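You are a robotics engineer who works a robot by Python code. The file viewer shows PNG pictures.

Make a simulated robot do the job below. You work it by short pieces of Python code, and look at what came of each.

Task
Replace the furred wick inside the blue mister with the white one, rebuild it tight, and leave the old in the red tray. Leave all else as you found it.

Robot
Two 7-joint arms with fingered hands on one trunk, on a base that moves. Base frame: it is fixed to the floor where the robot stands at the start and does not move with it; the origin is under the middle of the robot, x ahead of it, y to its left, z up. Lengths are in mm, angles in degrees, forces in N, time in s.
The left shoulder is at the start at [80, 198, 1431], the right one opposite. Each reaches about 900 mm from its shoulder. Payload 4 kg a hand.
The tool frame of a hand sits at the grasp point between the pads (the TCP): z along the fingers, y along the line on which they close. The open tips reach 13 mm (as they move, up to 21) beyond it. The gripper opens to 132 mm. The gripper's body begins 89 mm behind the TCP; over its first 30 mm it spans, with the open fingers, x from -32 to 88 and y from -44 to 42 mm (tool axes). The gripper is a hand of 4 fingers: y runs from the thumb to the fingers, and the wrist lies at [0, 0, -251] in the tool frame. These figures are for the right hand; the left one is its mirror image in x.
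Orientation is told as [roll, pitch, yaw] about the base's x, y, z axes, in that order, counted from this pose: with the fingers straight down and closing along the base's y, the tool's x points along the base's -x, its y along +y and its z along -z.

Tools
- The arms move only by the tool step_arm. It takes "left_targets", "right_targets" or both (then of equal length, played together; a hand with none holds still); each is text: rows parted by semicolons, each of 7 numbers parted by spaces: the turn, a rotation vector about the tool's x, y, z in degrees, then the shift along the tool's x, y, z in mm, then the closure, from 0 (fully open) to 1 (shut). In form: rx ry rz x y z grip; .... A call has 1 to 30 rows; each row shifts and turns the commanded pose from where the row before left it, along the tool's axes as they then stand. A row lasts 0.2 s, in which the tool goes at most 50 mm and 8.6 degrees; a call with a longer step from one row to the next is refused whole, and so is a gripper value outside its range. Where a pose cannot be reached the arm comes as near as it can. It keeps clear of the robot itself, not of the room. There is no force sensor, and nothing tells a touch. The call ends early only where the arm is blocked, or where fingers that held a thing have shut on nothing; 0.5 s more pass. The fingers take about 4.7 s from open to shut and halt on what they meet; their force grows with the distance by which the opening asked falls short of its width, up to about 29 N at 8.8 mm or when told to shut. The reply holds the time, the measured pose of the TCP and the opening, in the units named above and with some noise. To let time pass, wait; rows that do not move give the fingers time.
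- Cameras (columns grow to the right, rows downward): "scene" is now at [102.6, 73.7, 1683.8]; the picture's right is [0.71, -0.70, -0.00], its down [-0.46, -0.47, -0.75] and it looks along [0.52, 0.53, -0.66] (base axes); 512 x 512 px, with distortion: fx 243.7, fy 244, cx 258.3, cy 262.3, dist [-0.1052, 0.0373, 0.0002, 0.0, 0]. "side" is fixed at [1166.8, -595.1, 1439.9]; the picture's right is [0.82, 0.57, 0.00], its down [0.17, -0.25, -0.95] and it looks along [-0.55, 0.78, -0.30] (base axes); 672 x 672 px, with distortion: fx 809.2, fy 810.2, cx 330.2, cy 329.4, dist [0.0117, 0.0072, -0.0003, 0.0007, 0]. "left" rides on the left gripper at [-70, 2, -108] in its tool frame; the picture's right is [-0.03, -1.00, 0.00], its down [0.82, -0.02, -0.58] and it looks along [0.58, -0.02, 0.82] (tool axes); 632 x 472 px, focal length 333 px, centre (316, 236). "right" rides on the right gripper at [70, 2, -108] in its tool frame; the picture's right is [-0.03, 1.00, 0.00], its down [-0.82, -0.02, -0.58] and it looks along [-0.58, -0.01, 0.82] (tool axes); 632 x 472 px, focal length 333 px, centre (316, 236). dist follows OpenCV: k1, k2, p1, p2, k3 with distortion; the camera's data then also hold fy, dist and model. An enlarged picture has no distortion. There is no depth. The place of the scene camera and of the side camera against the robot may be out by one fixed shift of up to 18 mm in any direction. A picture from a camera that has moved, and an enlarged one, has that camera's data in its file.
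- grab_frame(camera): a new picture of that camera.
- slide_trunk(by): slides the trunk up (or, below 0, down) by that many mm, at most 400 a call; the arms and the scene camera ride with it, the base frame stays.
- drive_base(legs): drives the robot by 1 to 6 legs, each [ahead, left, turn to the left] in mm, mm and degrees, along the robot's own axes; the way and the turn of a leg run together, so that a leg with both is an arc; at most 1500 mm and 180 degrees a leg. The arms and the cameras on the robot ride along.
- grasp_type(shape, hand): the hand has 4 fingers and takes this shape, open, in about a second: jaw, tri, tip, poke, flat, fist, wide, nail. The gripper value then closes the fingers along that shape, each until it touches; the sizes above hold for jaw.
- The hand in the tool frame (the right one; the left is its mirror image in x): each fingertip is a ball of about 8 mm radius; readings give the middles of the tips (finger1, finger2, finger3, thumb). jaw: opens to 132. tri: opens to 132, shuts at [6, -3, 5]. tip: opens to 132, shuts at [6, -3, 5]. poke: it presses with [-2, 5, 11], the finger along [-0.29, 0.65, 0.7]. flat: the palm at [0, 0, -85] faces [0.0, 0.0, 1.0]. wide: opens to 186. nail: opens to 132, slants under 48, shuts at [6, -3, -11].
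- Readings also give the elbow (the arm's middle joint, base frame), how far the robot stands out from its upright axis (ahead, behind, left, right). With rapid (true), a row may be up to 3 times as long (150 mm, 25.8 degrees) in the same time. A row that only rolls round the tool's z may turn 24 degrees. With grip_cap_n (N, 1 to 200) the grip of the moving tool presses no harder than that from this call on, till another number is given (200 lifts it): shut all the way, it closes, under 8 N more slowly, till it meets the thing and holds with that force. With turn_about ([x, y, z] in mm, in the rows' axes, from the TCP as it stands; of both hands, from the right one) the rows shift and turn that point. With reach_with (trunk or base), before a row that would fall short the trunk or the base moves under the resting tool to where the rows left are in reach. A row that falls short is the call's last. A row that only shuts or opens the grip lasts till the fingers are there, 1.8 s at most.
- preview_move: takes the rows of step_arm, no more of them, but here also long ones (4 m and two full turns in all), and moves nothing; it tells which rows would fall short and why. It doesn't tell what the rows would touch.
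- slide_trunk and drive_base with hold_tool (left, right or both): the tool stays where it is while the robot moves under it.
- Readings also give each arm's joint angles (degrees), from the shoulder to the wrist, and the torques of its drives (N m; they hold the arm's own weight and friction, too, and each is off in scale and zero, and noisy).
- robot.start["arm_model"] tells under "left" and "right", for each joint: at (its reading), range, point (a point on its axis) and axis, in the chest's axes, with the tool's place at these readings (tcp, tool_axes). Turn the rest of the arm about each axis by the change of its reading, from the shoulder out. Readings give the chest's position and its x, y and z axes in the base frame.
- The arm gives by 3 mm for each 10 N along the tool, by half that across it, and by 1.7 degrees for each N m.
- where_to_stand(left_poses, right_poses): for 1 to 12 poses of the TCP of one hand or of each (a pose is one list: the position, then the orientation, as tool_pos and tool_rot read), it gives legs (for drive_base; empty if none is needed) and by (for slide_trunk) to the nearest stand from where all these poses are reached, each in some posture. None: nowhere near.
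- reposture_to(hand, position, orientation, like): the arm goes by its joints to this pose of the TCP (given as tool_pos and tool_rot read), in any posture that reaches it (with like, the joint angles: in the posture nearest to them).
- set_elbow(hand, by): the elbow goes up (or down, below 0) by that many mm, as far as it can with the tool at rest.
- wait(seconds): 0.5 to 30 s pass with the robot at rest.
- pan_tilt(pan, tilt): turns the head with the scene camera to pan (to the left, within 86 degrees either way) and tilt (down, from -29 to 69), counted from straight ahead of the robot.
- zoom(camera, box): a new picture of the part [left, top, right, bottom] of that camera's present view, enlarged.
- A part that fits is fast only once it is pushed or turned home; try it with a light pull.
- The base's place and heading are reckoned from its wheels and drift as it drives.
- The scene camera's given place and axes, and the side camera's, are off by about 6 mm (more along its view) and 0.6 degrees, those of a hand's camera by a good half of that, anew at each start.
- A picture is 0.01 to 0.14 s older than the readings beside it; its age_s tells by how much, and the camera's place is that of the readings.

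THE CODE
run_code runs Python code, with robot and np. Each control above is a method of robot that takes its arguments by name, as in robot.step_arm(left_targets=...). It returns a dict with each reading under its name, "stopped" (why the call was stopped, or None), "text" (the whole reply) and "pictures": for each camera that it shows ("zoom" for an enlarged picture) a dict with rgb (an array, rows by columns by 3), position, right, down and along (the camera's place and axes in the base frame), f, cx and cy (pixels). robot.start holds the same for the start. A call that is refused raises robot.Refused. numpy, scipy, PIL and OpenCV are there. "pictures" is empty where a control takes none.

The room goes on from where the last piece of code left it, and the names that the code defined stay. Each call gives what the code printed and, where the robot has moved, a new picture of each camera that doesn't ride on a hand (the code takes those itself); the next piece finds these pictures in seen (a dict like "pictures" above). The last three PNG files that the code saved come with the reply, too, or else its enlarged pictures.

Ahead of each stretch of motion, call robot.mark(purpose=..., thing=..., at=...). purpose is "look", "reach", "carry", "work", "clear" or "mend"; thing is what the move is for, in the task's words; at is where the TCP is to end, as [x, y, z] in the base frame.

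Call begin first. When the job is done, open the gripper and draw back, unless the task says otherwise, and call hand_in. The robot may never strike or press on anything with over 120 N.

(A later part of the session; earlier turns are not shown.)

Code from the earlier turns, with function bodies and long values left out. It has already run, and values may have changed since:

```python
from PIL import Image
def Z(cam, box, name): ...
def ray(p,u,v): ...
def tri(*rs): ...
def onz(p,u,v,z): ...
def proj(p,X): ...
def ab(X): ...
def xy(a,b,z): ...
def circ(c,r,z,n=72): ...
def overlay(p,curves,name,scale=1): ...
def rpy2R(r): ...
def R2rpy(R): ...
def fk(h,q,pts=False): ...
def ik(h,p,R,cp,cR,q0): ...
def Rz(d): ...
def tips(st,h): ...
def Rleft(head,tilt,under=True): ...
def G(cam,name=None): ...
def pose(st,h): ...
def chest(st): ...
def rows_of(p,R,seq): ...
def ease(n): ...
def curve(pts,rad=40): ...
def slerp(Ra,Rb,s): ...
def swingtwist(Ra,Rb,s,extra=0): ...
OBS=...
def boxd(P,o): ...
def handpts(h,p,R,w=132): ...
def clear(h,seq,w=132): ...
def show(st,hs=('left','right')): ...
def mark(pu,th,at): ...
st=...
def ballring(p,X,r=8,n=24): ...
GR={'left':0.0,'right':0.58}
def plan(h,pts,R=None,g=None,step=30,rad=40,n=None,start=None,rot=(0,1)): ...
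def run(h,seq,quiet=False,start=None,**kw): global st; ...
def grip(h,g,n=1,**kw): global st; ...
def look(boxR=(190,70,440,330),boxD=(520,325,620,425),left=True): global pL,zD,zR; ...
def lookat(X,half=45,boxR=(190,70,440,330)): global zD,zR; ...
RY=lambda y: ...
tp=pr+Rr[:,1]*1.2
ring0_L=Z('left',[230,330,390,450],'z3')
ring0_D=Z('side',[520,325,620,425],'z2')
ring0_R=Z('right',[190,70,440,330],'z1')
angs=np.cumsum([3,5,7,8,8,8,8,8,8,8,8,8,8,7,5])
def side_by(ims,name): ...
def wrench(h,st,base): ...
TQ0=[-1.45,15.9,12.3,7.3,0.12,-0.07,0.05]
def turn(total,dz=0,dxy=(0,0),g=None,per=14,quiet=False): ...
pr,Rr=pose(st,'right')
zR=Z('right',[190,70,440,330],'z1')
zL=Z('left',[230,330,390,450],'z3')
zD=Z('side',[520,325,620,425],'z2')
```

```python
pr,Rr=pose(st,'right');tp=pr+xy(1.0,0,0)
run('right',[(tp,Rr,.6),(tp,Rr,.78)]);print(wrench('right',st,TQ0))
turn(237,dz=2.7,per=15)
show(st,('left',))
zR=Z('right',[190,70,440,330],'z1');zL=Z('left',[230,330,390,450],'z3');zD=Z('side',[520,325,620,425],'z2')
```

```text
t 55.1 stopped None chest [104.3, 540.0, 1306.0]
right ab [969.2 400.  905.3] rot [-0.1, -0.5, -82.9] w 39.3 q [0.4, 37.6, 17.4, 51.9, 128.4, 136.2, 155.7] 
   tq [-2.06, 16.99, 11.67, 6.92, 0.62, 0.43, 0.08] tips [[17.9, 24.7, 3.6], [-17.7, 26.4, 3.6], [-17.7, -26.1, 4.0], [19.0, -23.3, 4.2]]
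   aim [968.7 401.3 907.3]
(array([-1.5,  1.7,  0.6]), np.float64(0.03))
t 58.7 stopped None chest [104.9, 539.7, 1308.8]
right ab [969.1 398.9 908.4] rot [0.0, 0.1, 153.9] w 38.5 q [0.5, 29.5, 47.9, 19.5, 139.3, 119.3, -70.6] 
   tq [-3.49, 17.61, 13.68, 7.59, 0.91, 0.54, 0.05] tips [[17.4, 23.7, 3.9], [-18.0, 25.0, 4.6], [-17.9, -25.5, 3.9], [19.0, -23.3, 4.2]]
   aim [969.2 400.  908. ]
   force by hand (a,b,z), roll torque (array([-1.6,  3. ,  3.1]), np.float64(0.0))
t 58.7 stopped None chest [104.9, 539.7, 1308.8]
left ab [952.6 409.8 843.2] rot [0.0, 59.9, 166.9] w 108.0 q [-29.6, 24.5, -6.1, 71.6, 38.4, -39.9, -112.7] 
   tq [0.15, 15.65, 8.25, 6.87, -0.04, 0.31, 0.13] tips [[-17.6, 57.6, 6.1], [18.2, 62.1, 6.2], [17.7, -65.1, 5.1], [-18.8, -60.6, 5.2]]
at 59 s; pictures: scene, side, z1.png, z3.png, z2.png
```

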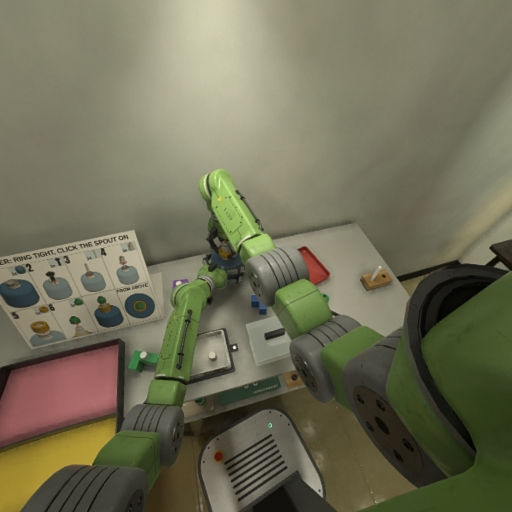

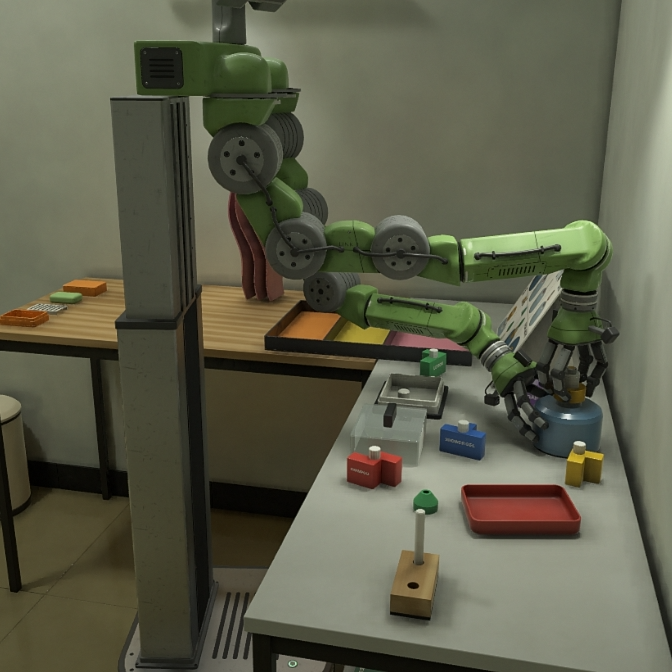

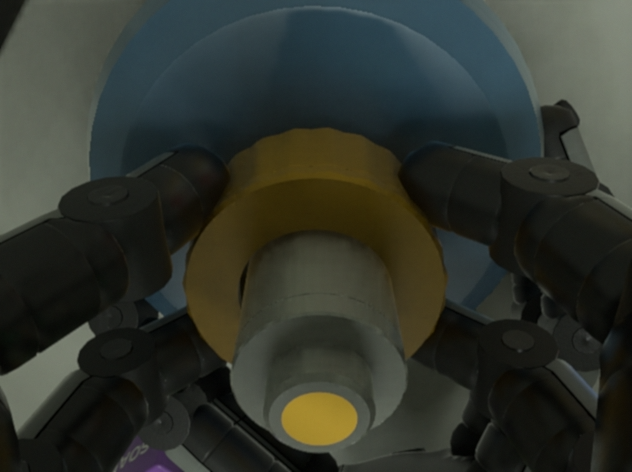

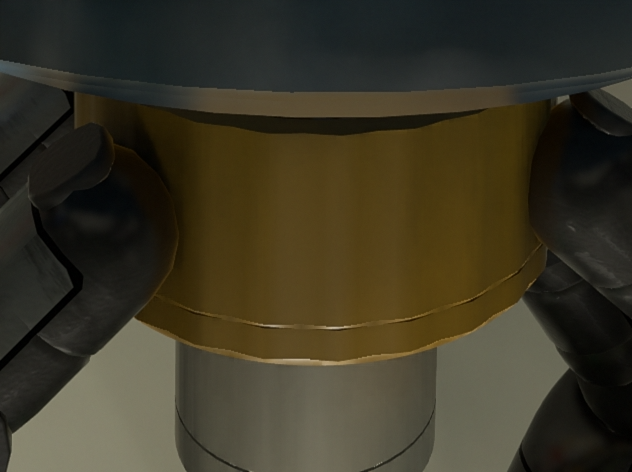

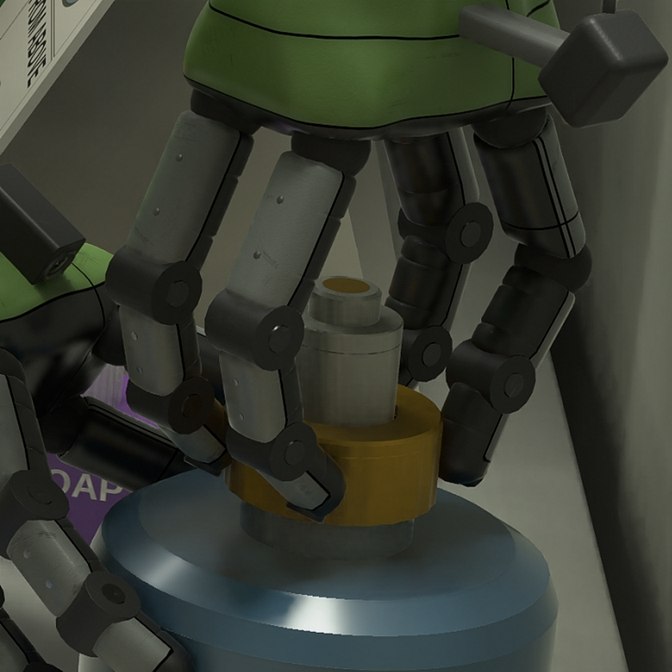

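```python
pr,Rr=pose(st,'right')
run('right',[(pr+[0,0,z],Rr,.78) for z in (1,2)]);print(wrench('right',st,TQ0));show(st,('left',))
zL=Z('left',[230,330,390,450],'z3')
```

```text
t 59.5 stopped None chest [105.0, 539.8, 1308.8]
right ab [969.5 399.4 908.4] rot [0.1, 0.2, 153.9] w 38.5 q [0.4, 29.2, 48.3, 19.5, 139.1, 119.5, -70.6] 
   tq [-3.62, 18.12, 14.48, 8.84, 1.06, 0.74, 0.04] tips [[17.4, 23.7, 3.9], [-18.0, 25.0, 4.6], [-17.9, -25.5, 3.9], [19.0, -23.3, 4.2]]
   aim [969.1 398.9 910.4]
(array([-2.4,  3.4,  5.6]), np.float64(-0.01))
t 59.5 stopped None chest [105.0, 539.8, 1308.8]
left ab [952.7 408.5 844.9] rot [0.1, 60.1, 167.0] w 108.0 q [-29.5, 24.3, -6.1, 71.8, 38.5, -39.9, -112.8] 
   tq [0.05, 16.05, 7.98, 6.3, 0.11, 0.36, 0.03] tips [[-17.6, 57.6, 6.1], [18.2, 62.1, 6.2], [17.7, -65.1, 5.1], [-18.8, -60.6, 5.2]]
at 59 s; pictures: scene, side, z3.png
```

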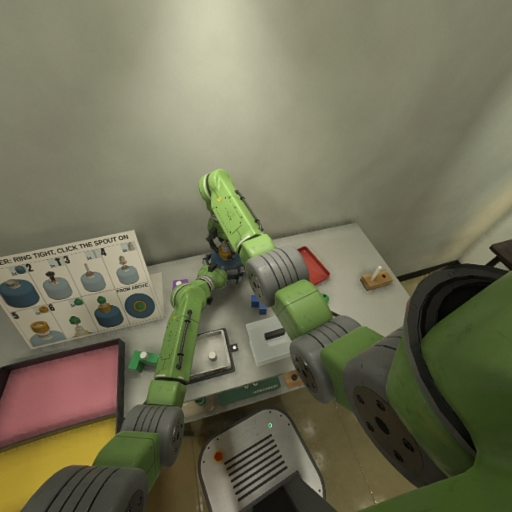

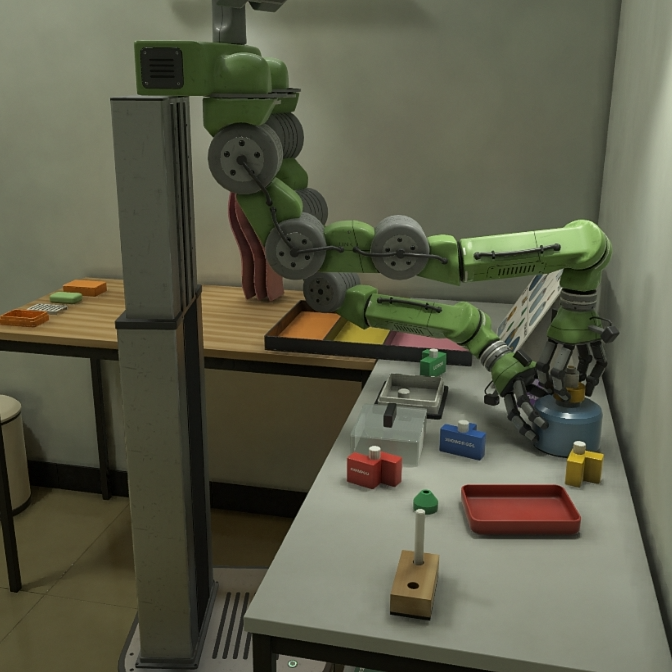

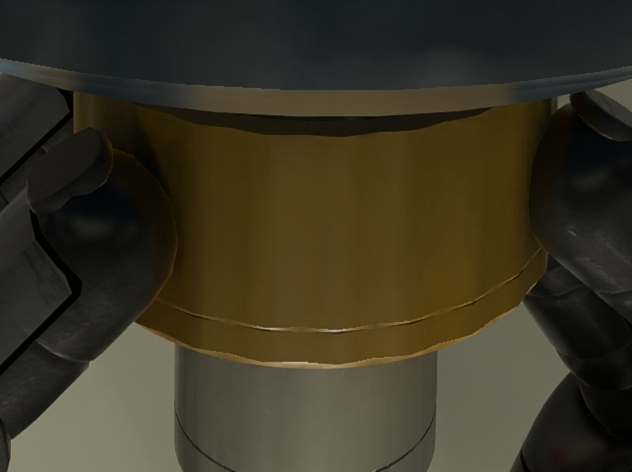

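```python
grip('right',0.56)
turn(-237,per=18)
grip('right',0.78);print(wrench('right',st,TQ0))
zL0=Z('left',[230,330,390,450],'z3')
turn(130,dz=2.0,per=15)
zR=Z('right',[190,70,440,330],'z1');zL=Z('left',[230,330,390,450],'z3');zD=Z('side',[520,325,620,425],'z2')
side_by([zL0['rgb'],zL['rgb']],'z3')
```

```text
t 60.9 stopped None chest [103.3, 539.4, 1308.3]
right ab [967.2 402.  911.2] rot [0.1, 0.1, 153.8] w 58.1 q [0.3, 29.5, 48.4, 19.3, 139.0, 119.9, -70.6] 
   tq [-1.36, 16.77, 12.33, 7.21, 0.08, -0.07, 0.04] tips [[18.6, 37.2, 5.5], [-18.2, 37.0, 5.2], [-18.3, -37.7, 5.4], [19.7, -36.9, 4.3]]
t 64.1 stopped None chest [103.4, 539.5, 1308.2]
right ab [967.2 402.2 911. ] rot [-0.2, -0.2, -83.3] w 57.2 q [0.4, 38.3, 15.6, 53.8, 127.6, 137.7, 154.9] 
   tq [-1.2, 16.83, 11.68, 7.14, 0.18, -0.12, 0.09] tips [[17.4, 37.2, 5.7], [-18.2, 37.0, 5.2], [-18.3, -37.7, 5.4], [19.7, -36.9, 4.3]]
   aim [967.2 402.  911.2]
   force by hand (a,b,z), roll torque (array([ 0.6,  0.3, -0.5]), np.float64(0.04))
t 65.2 stopped None chest [104.1, 539.3, 1308.5]
right ab [969.3 401.6 909.3] rot [-0.1, -0.3, -82.9] w 37.1 q [0.3, 38.3, 15.4, 53.7, 127.7, 137.4, 154.9] 
   tq [-1.99, 17.26, 12.36, 8.01, 0.2, 0.26, 0.13] tips [[17.7, 25.3, 4.4], [-18.0, 26.6, 5.0], [-17.9, -25.9, 4.9], [20.0, -23.0, 3.3]]
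(array([-1.8,  0.1,  2.7]), np.float64(0.08))
t 67.4 stopped None chest [105.6, 539.0, 1307.3]
right ab [967.3 399.2 911.1] rot [-0.2, 0.2, 47.1] w 37.3 q [0.4, 31.5, 35.0, 36.7, 132.8, 129.6, 29.9] 
   tq [-3.9, 19.22, 15.12, 8.93, 0.96, 0.4, 0.0] tips [[18.2, 24.3, 3.9], [-18.1, 26.3, 3.9], [-17.9, -25.9, 4.9], [20.0, -23.0, 3.3]]
   aim [969.3 401.6 911.3]
   force by hand (a,b,z), roll torque (array([-0.1,  3.7,  5.4]), np.float64(-0.05))
at 67 s; pictures: scene, side, z1.png, z2.png, z3.png
```

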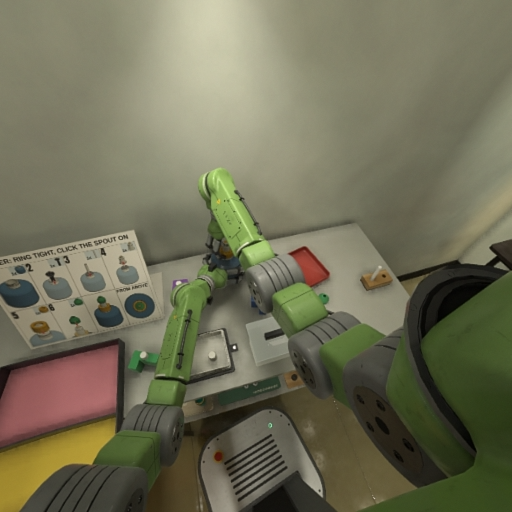

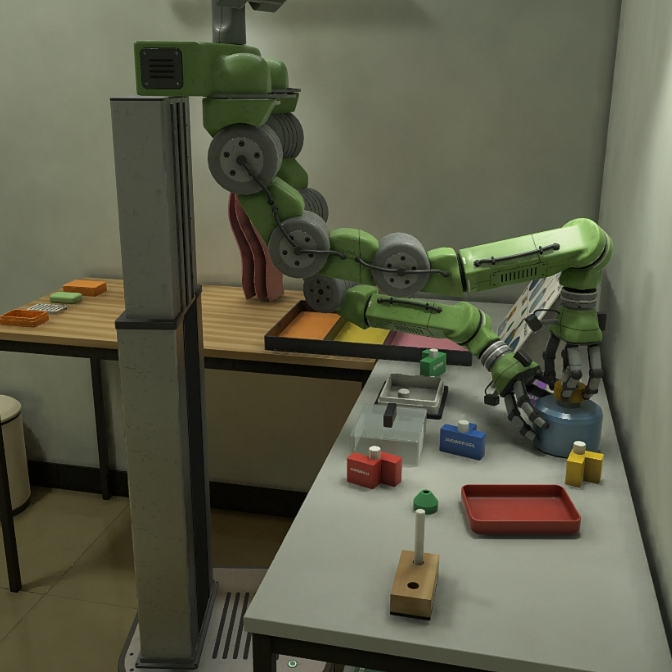

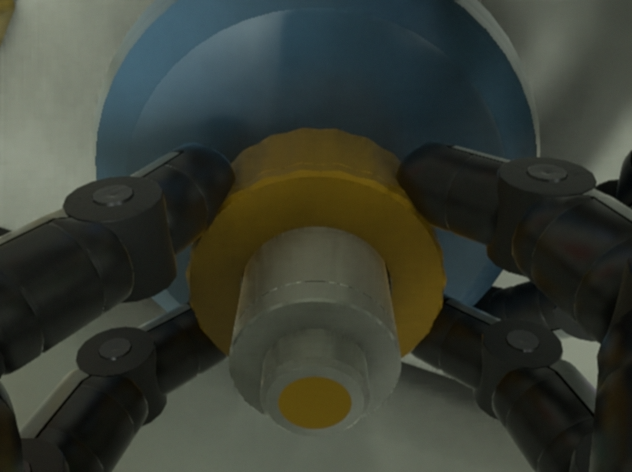

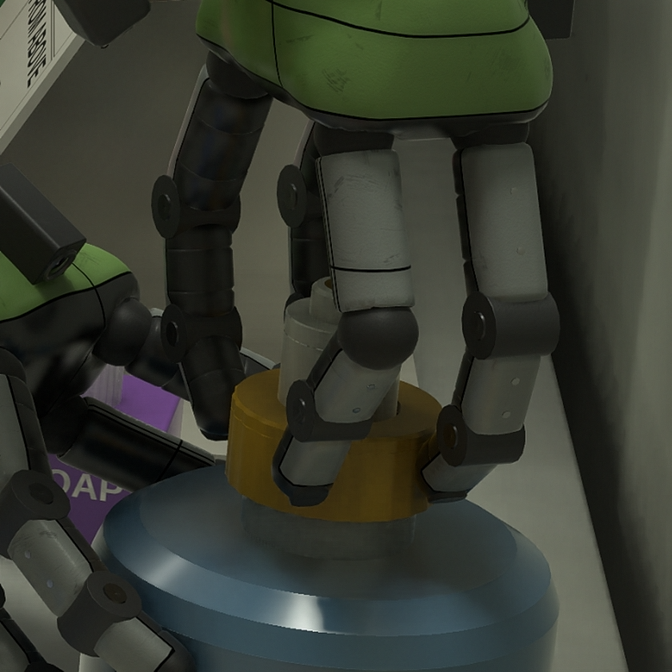

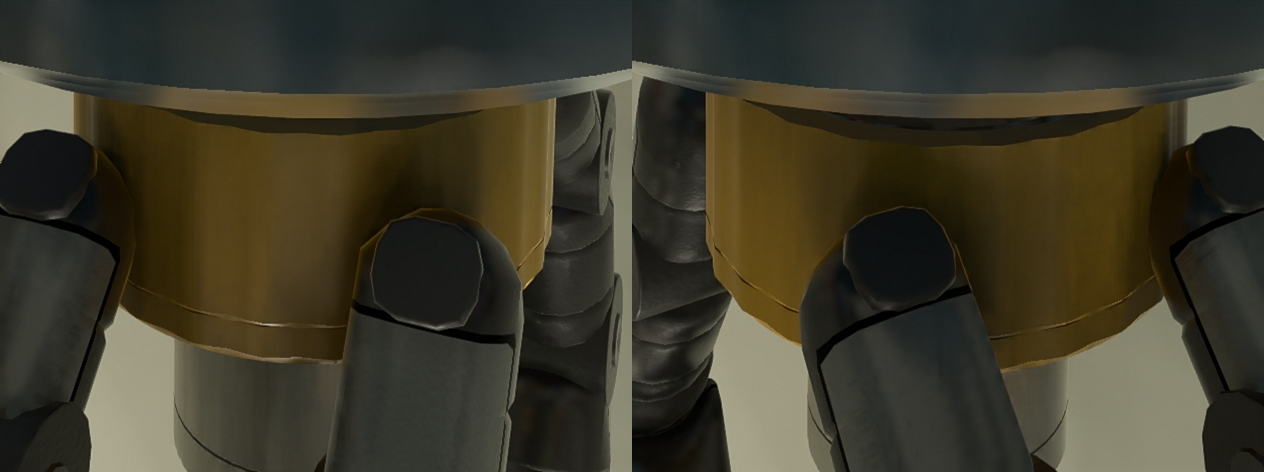

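```python
turn(110,dz=1.2,dxy=(0.5,-1.5),per=15)
zR=Z('right',[190,70,440,330],'z1');zL=Z('left',[230,330,390,450],'z3');zD=Z('side',[520,325,620,425],'z2')
```

```text
t 69.5 stopped None chest [105.6, 540.8, 1307.5]
right ab [969.2 399.9 912.3] rot [0.0, 0.0, 157.2] w 37.1 q [0.6, 29.5, 49.6, 18.1, 139.2, 119.6, -74.1] 
   tq [-2.14, 18.43, 14.82, 9.0, 0.13, 0.51, 0.03] tips [[18.2, 24.3, 3.9], [-18.4, 27.6, 5.9], [-17.9, -25.9, 4.9], [20.0, -23.0, 3.3]]
   aim [967.8 397.7 912.3]
   force by hand (a,b,z), roll torque (array([-3.2, -0.4,  7.2]), np.float64(-0.02))
at 69 s; pictures: scene, side, z1.png, z3.png, z2.png
```

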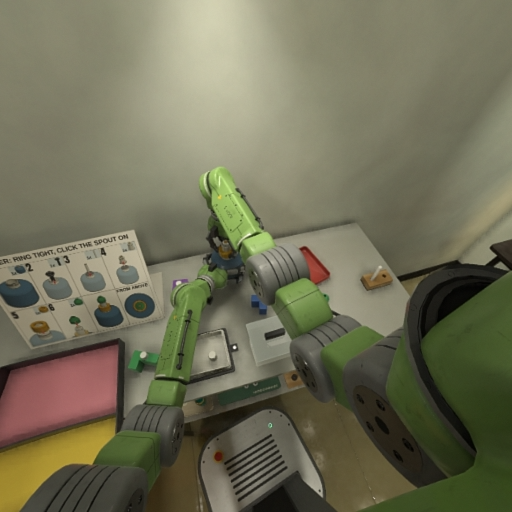

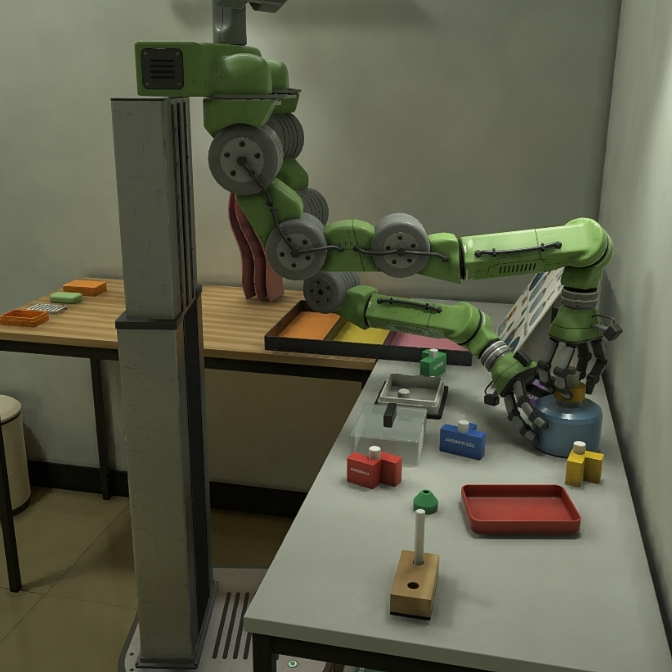

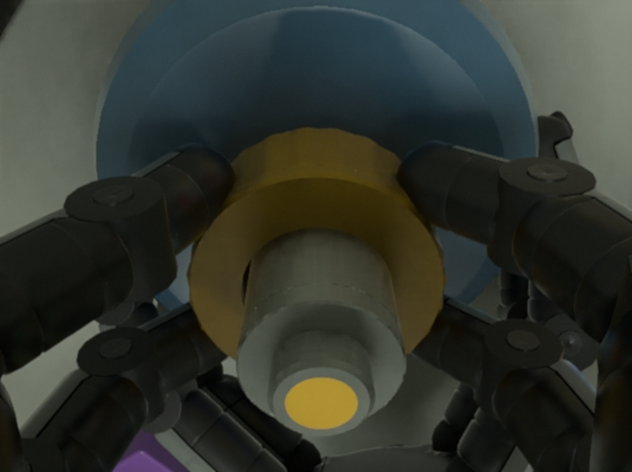

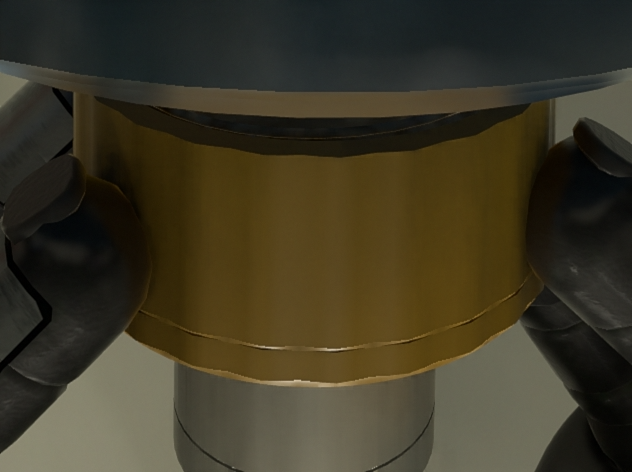

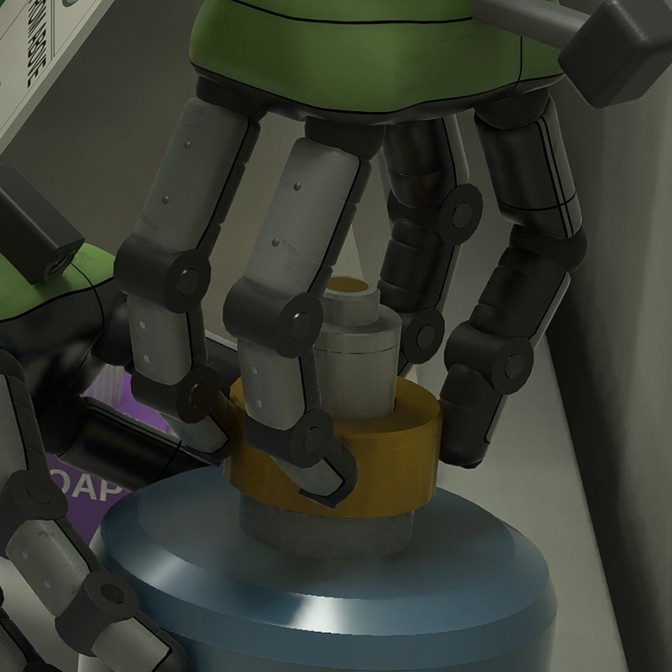

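```python
grip('right',0.56)
turn(-240,per=18)
grip('right',0.78);print(wrench('right',st,TQ0))
zL0=Z('left',[230,330,390,450],'z3')
turn(105,dz=2.0,per=13)
zR=Z('right',[190,70,440,330],'z1');zL=Z('left',[230,330,390,450],'z3');zD=Z('side',[520,325,620,425],'z2')
side_by([zL0['rgb'],zL['rgb']],'z3')
```

```text
t 71.0 stopped None chest [103.6, 539.6, 1307.2]
right ab [969.1 399.9 915.5] rot [0.2, 0.1, 157.0] w 58.0 q [0.6, 29.7, 49.6, 17.9, 138.9, 119.9, -74.0] 
   tq [-1.4, 15.87, 12.17, 6.99, 0.1, -0.06, 0.07] tips [[17.7, 36.9, 4.3], [-18.5, 37.1, 5.2], [-18.5, -37.2, 4.2], [17.4, -37.1, 4.5]]
t 74.2 stopped None chest [104.0, 539.4, 1308.8]
right ab [969.2 399.  915.1] rot [-0.2, -0.2, -83.1] w 58.0 q [0.5, 38.0, 17.3, 52.5, 127.4, 137.9, 154.4] 
   tq [-1.3, 16.04, 11.86, 7.11, 0.12, 0.01, 0.04] tips [[17.7, 36.9, 4.3], [-18.5, 37.1, 5.2], [-18.5, -37.2, 4.2], [17.4, -37.1, 4.5]]
   aim [969.1 399.9 915.5]
   force by hand (a,b,z), roll torque (array([-0.6, -0.2, -0.1]), np.float64(-0.01))
t 75.9 stopped None chest [104.2, 539.2, 1308.7]
right ab [969.3 399.2 913.8] rot [-0.3, -0.3, -82.9] w 37.7 q [0.5, 38.0, 17.2, 52.4, 127.5, 137.8, 154.2] 
   tq [-2.03, 20.17, 14.88, 9.35, 0.23, 0.0, 0.05] tips [[17.3, 25.1, 3.9], [-18.5, 24.9, 4.6], [-18.2, -25.3, 4.4], [19.2, -24.7, 3.2]]
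(array([0.2, 0.6, 6.4]), np.float64(0.0))
t 78.4 stopped None chest [106.2, 539.0, 1307.5]
right ab [970.6 399.4 913.8] rot [-0.3, 0.0, 22.3] w 38.1 q [0.4, 32.2, 33.3, 38.7, 131.9, 131.1, 53.9] 
   tq [-2.18, 22.48, 17.05, 10.67, 0.12, -0.29, 0.08] tips [[17.3, 25.1, 3.9], [-18.5, 24.9, 4.6], [-18.2, -25.3, 4.4], [19.2, -24.7, 3.2]]
   aim [969.3 399.2 915.8]
   force by hand (a,b,z), roll torque (array([1.7, 0.6, 9.8]), np.float64(0.03))
at 78 s; pictures: scene, side, z1.png, z2.png, z3.png
```

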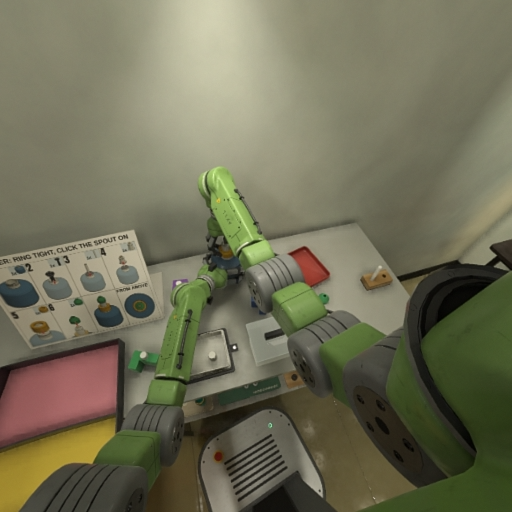

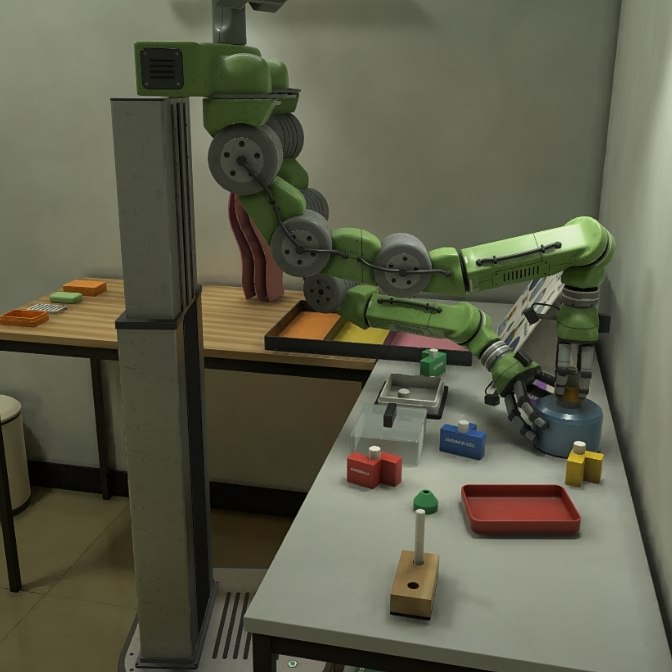

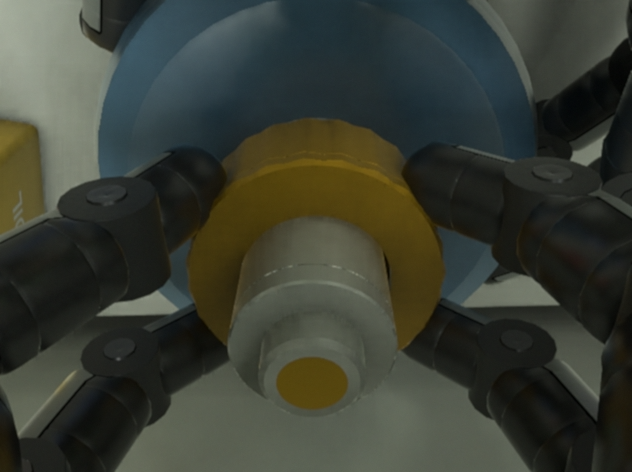

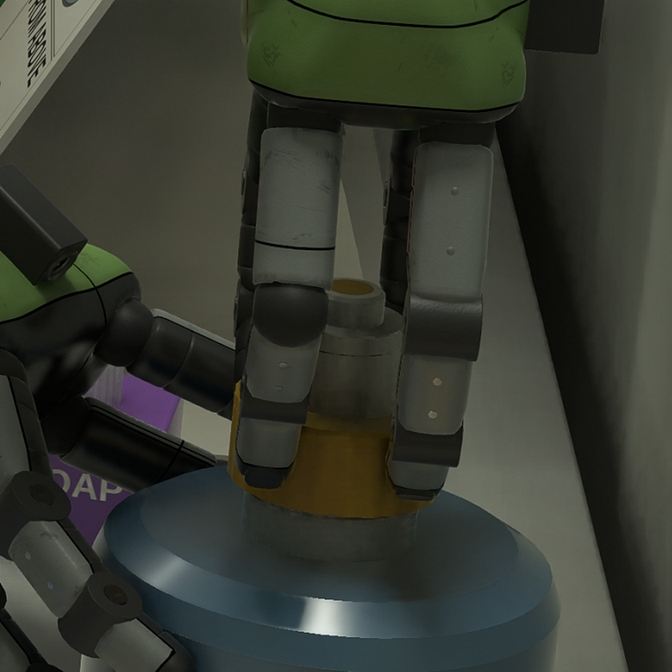

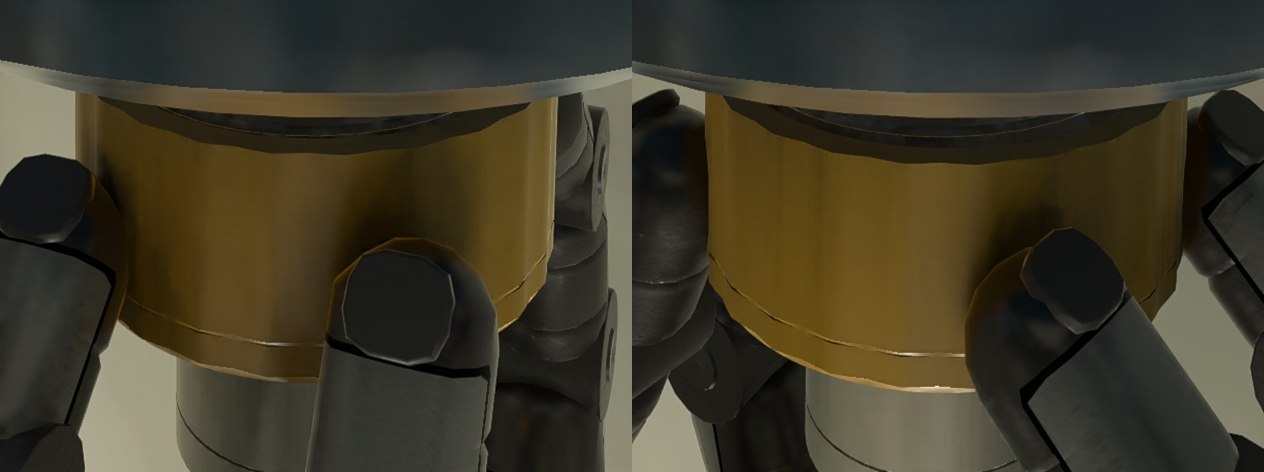

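```python
turn(135,dz=0.01,dxy=(-0.8,0),per=15)
zR=Z('right',[190,70,440,330],'z1');zL=Z('left',[230,330,390,450],'z3');zD=Z('side',[520,325,620,425],'z2')
```

```text
t 81.4 stopped None chest [103.5, 538.8, 1309.7]
right ab [968.6 398.9 917.3] rot [0.3, 0.1, 157.0] w 38.1 q [0.6, 29.9, 48.9, 18.7, 138.6, 120.5, -74.4] 
   tq [-1.44, 15.45, 11.97, 7.23, -0.05, -0.12, 0.11] tips [[17.3, 25.1, 3.9], [-18.5, 24.9, 4.6], [-18.2, -25.3, 4.4], [19.2, -24.7, 3.2]]
   aim [969.8 399.4 913.8]
   force by hand (a,b,z), roll torque (array([-0.1, -0.6, -0.5]), np.float64(0.06))
at 81 s; pictures: scene, side, z1.png, z3.png, z2.png
```

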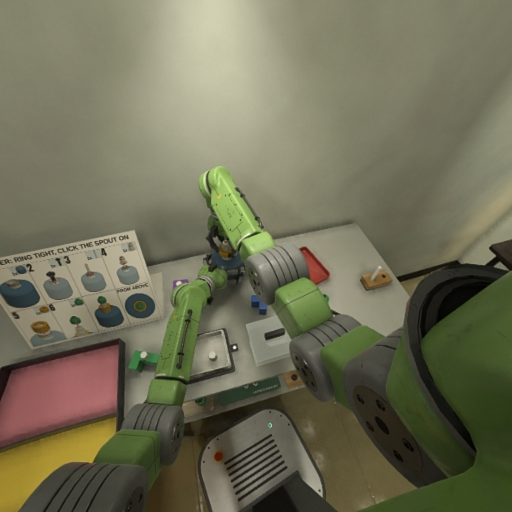

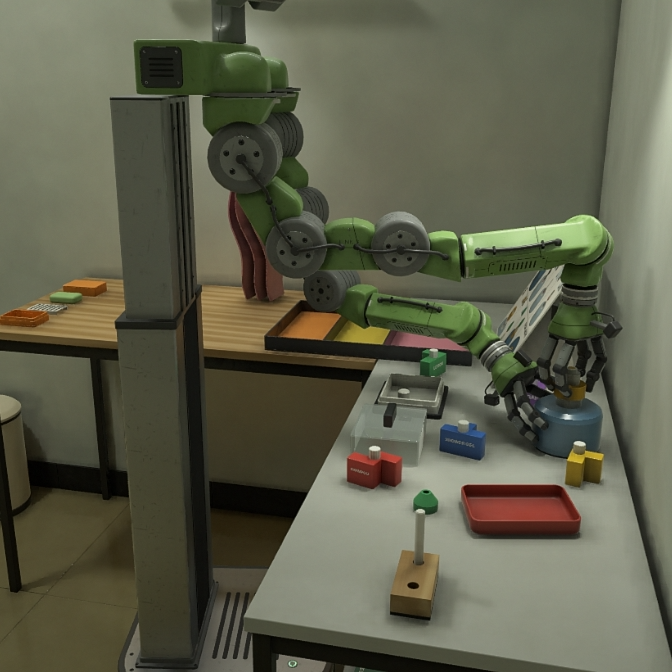

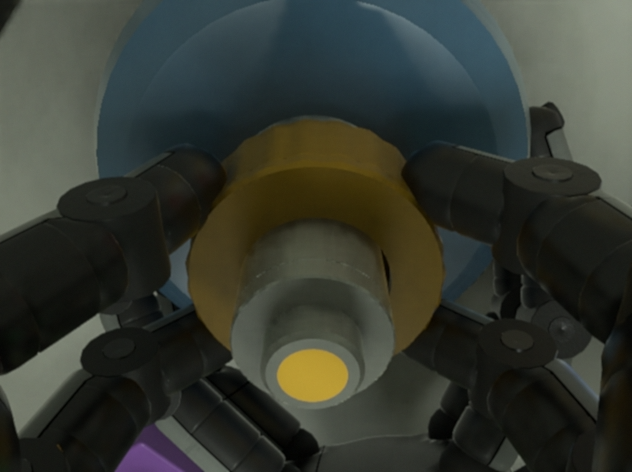

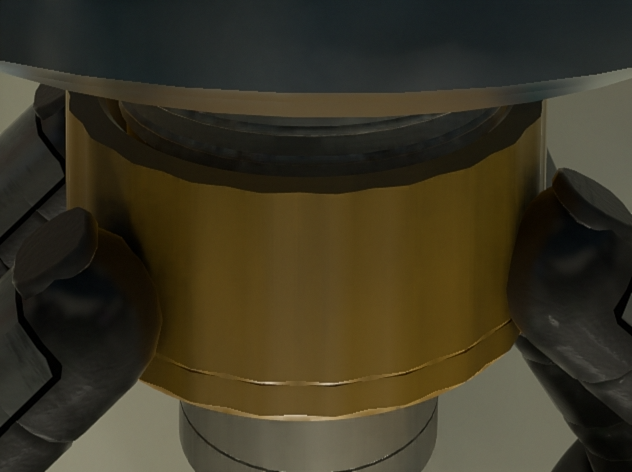

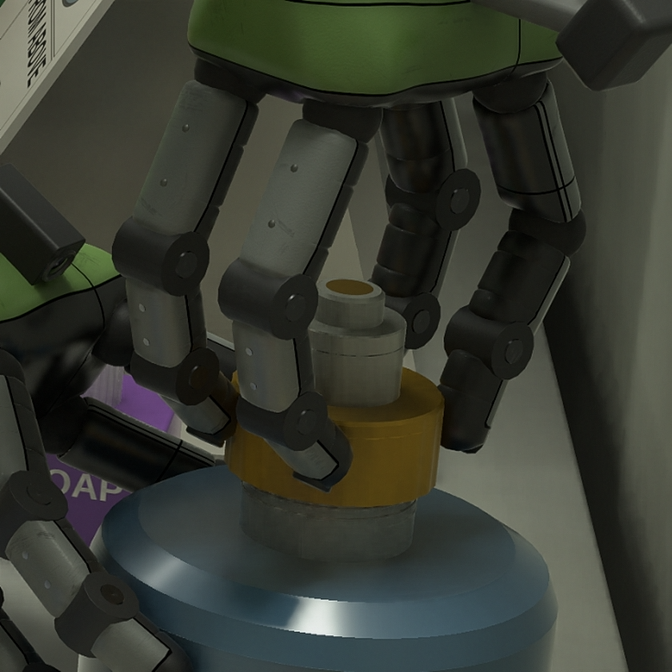

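```python
ring_free=pose(st,'right');ring_free_R=zR;ring_free_L=zL
pr,Rr=pose(st,'right')
P_ring=xy(672,35,0)
mark('carry','yellow ring',P_ring+[0,0,821])
run('right',plan('right',[pr+[0,0,72]],step=7));print(wrench('right',st,TQ0))
zR=Z('right',[190,70,440,330],'z1');zL=Z('left',[210,322,410,472],'z3');zD=Z('side',[520,325,620,425],'z2')
```

```text
t 84.1 stopped None chest [104.2, 539.3, 1306.9]
right ab [969.  400.  990.2] rot [0.3, 0.1, 156.9] w 37.9 q [0.5, 32.4, 57.3, 15.1, 131.0, 132.5, -81.9] 
   tq [-1.58, 16.24, 11.96, 6.9, 0.06, 0.01, 0.03] tips [[17.3, 25.1, 3.9], [-18.5, 24.9, 4.6], [-18.2, -25.3, 4.4], [17.9, -25.3, 4.6]]
   aim [968.6 398.9 989.3]
(array([-0.7, -0.3, -0. ]), np.float64(-0.02))
at 84 s; pictures: scene, side, z1.png, z3.png, z2.png
```

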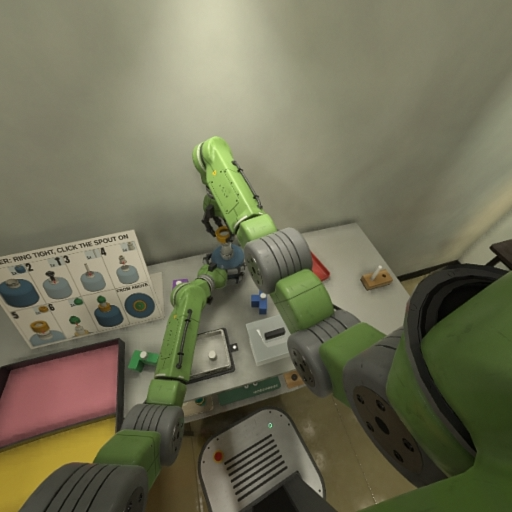

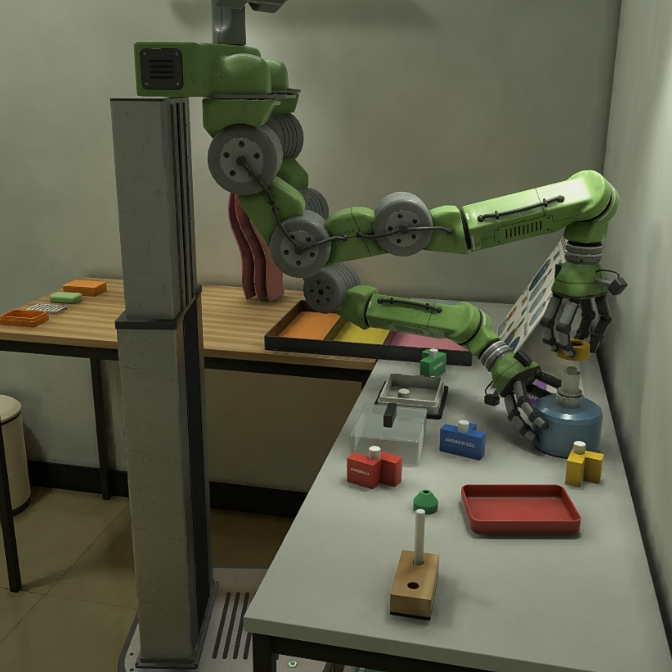

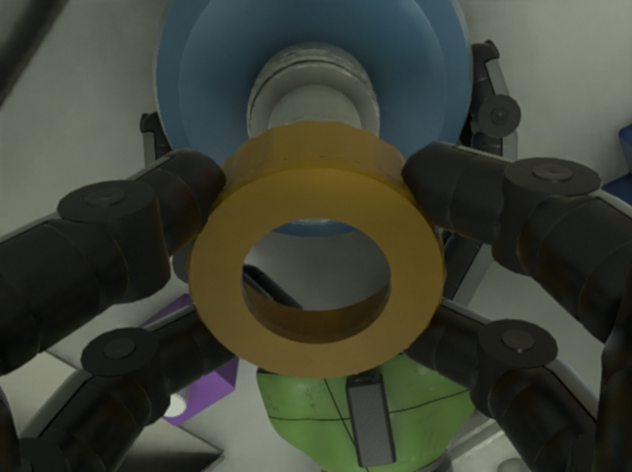

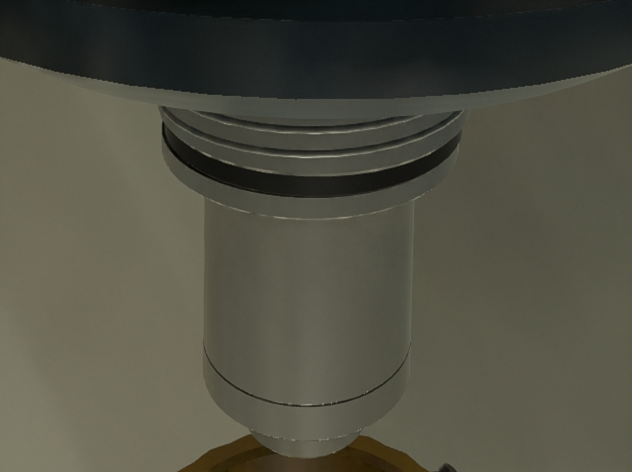

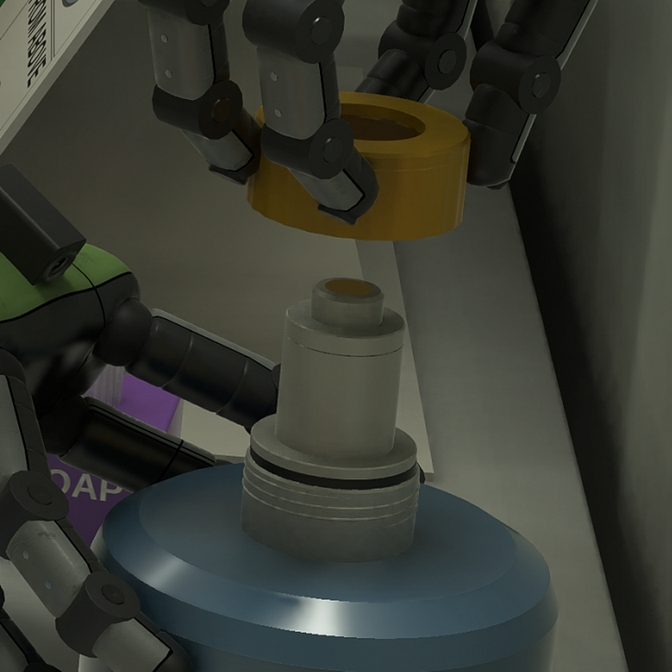

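```python
head_seated_L=zL;head_seated_D=zD
OBS['spout']=(732,773,96,137,833);OBS['wick']=(756,772,-84,-68,908);OBS['red']=(605,700,158,210,862);OBS['tray']=(796,984,57,196,826)
seq=plan('right',[xy(860,270,990),P_ring+[0,0,925],P_ring+[0,0,823]],RY(10),step=22,rad=70,rot=(0.0,0.85))
print(len(seq),clear('right',seq))
pv=robot.preview_move(right_targets=rows_of(*pose(st,'right'),seq));print(pv['text'][:200])
if pv['text'].startswith('every row'):
    run('right',seq)
lookat(P_ring+[0,0,830]);head_seated_S=Z('scene',[205,230,249,274],'z3')
```

```text
26 {'wall': 35, 'table': 7, 'block': 50, 'spout': 43}
every row is in reach
right fingertips at the last pose, as now bent (base frame): [[581.0, 295.0, 818.0], [611.0, 314.0, 818.0], [638.0, 272.0, 818.0], [607.0, 253.0, 818.0]]
t 89.8 stopped None chest [103.2, 538.0, 1308.1]
right ab [670.7  34.6 820.2] rot [0.1, 0.2, 32.0] w 37.9 q [56.8, -24.4, 57.6, 71.0, 131.9, 131.5, -12.5] 
   tq [-1.62, 5.8, 10.62, 7.78, 0.14, -0.13, 0.09] tips [[17.3, 25.1, 3.9], [-18.5, 24.9, 4.6], [-18.2, -25.3, 4.4], [17.9, -25.3, 4.6]]
   aim [672.  35. 823.]
at 90 s; pictures: scene, side, z2.png, z1.png, z3.png
```

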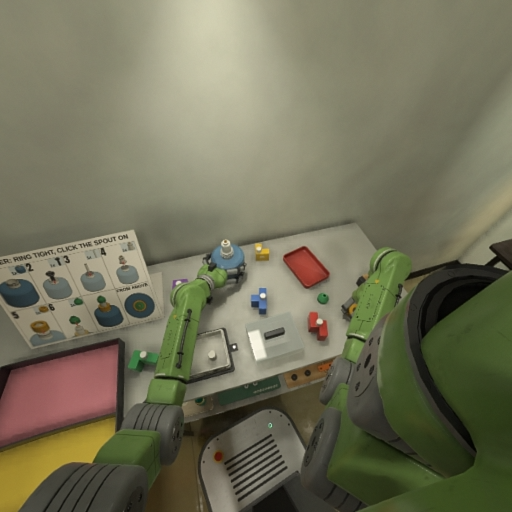

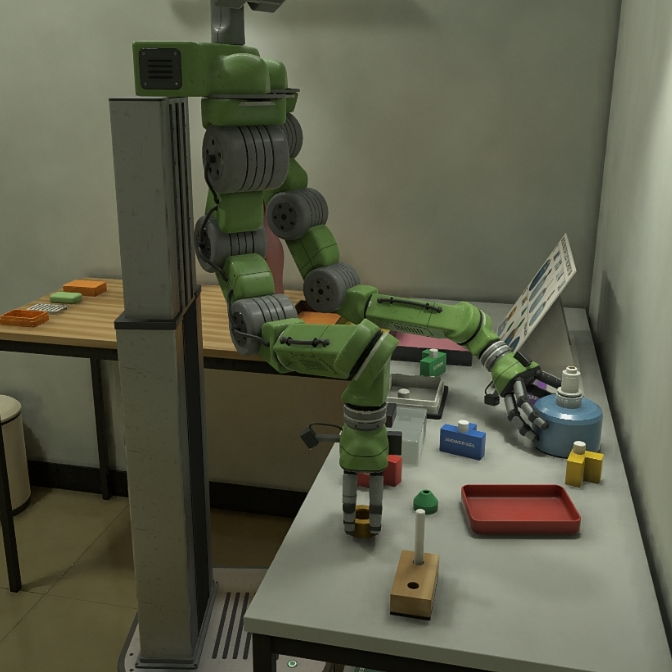

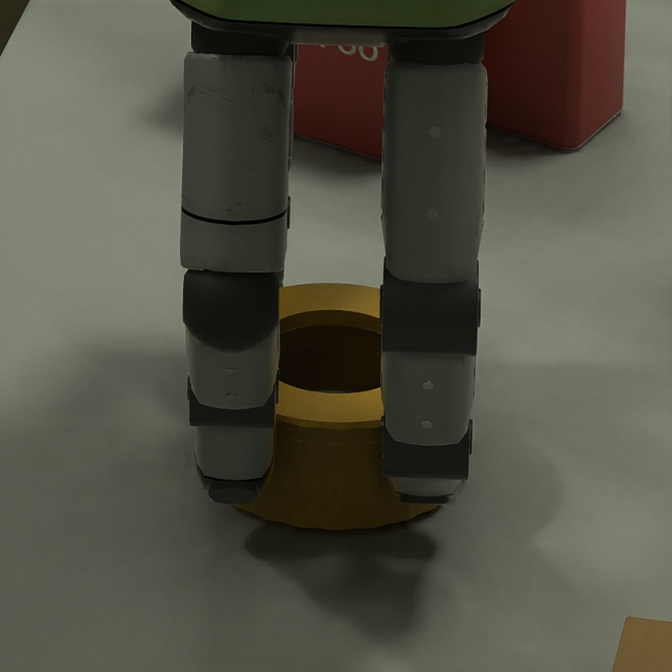

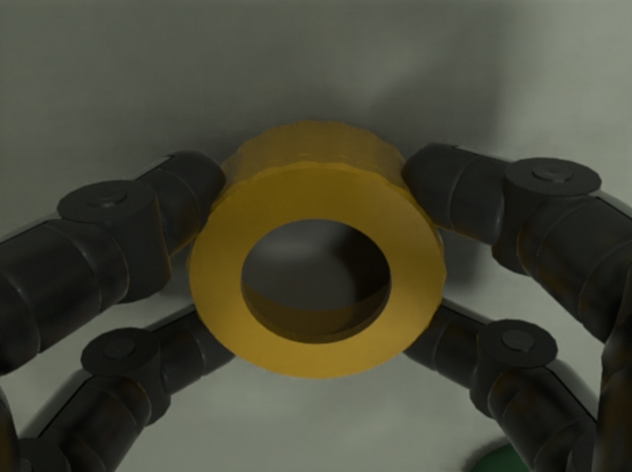

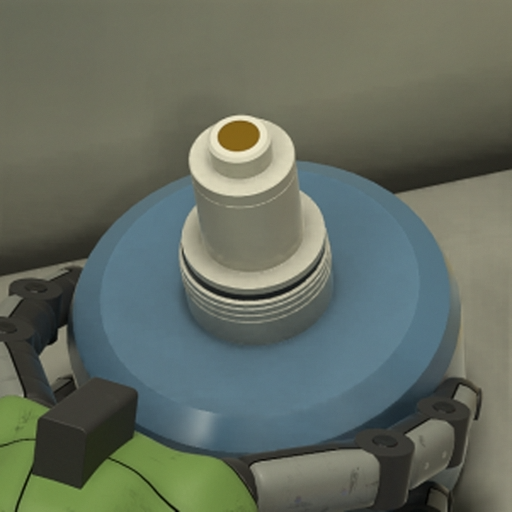

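```python
ring_table_R=zR
pr,Rr=pose(st,'right')
run('right',[(pr-[0,0,1.2],Rr,.78),(pr-[0,0,1.2],Rr,.6)])
P_ring=pose(st,'right')[0].copy();ring_rel_R=Z('right',[190,70,440,330],'z3')
M=xy(968.8,400.0,0)
seq=plan('right',[P_ring+[0,0,100],xy(860,270,1000),M+[0,0,1005],M+[0,0,972]],RY(0),step=24,rad=60,rot=(0.15,0.95))
seq=[(p,R,0.6 if i<4 else 0.68) for i,(p,R,g) in enumerate(seq)]
print(len(seq),clear('right',seq))
mark('reach','white mister head',M+[0,0,935])
run('right',seq+[seq[-1]])
look(left=False)
overlay(zR,[circ(M,r,z,40) for r,z in [(6,951),(15,942),(21,910),(46,884)]]+ballring(zR,tips(st,'right')),'z1',1.5)
```

```text
t 91.3 stopped None chest [103.1, 538.1, 1308.1]
right ab [671.2  34.8 820.8] rot [0.1, 0.2, 32.0] w 54.3 q [56.7, -24.3, 57.4, 71.0, 132.1, 131.3, -12.2] 
   tq [-1.46, 6.2, 10.46, 6.93, 0.07, -0.05, 0.01] tips [[18.3, 35.8, 4.8], [-18.2, 35.5, 4.6], [-18.2, -34.9, 4.5], [19.8, -34.3, 5.0]]
   aim [670.7  34.6 819. ]
25 {'wall': 33, 'table': 17, 'block': 53, 'spout': 46}
t 96.7 stopped None chest [102.5, 539.5, 1310.6]
right ab [967.6 400.4 972.9] rot [-0.1, -0.1, 21.9] w 41.1 q [0.5, 31.5, 45.9, 30.5, 127.8, 137.5, 49.8] 
   tq [-1.55, 16.06, 12.6, 7.17, 0.15, -0.08, 0.08] tips [[18.3, 28.8, 4.5], [-18.0, 28.2, 4.5], [-18.6, -28.3, 6.0], [18.7, -29.6, 5.6]]
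   aim [968.8 400.  972. ]
at 97 s; pictures: scene, side, z3.png, z2.png, z1.png
```

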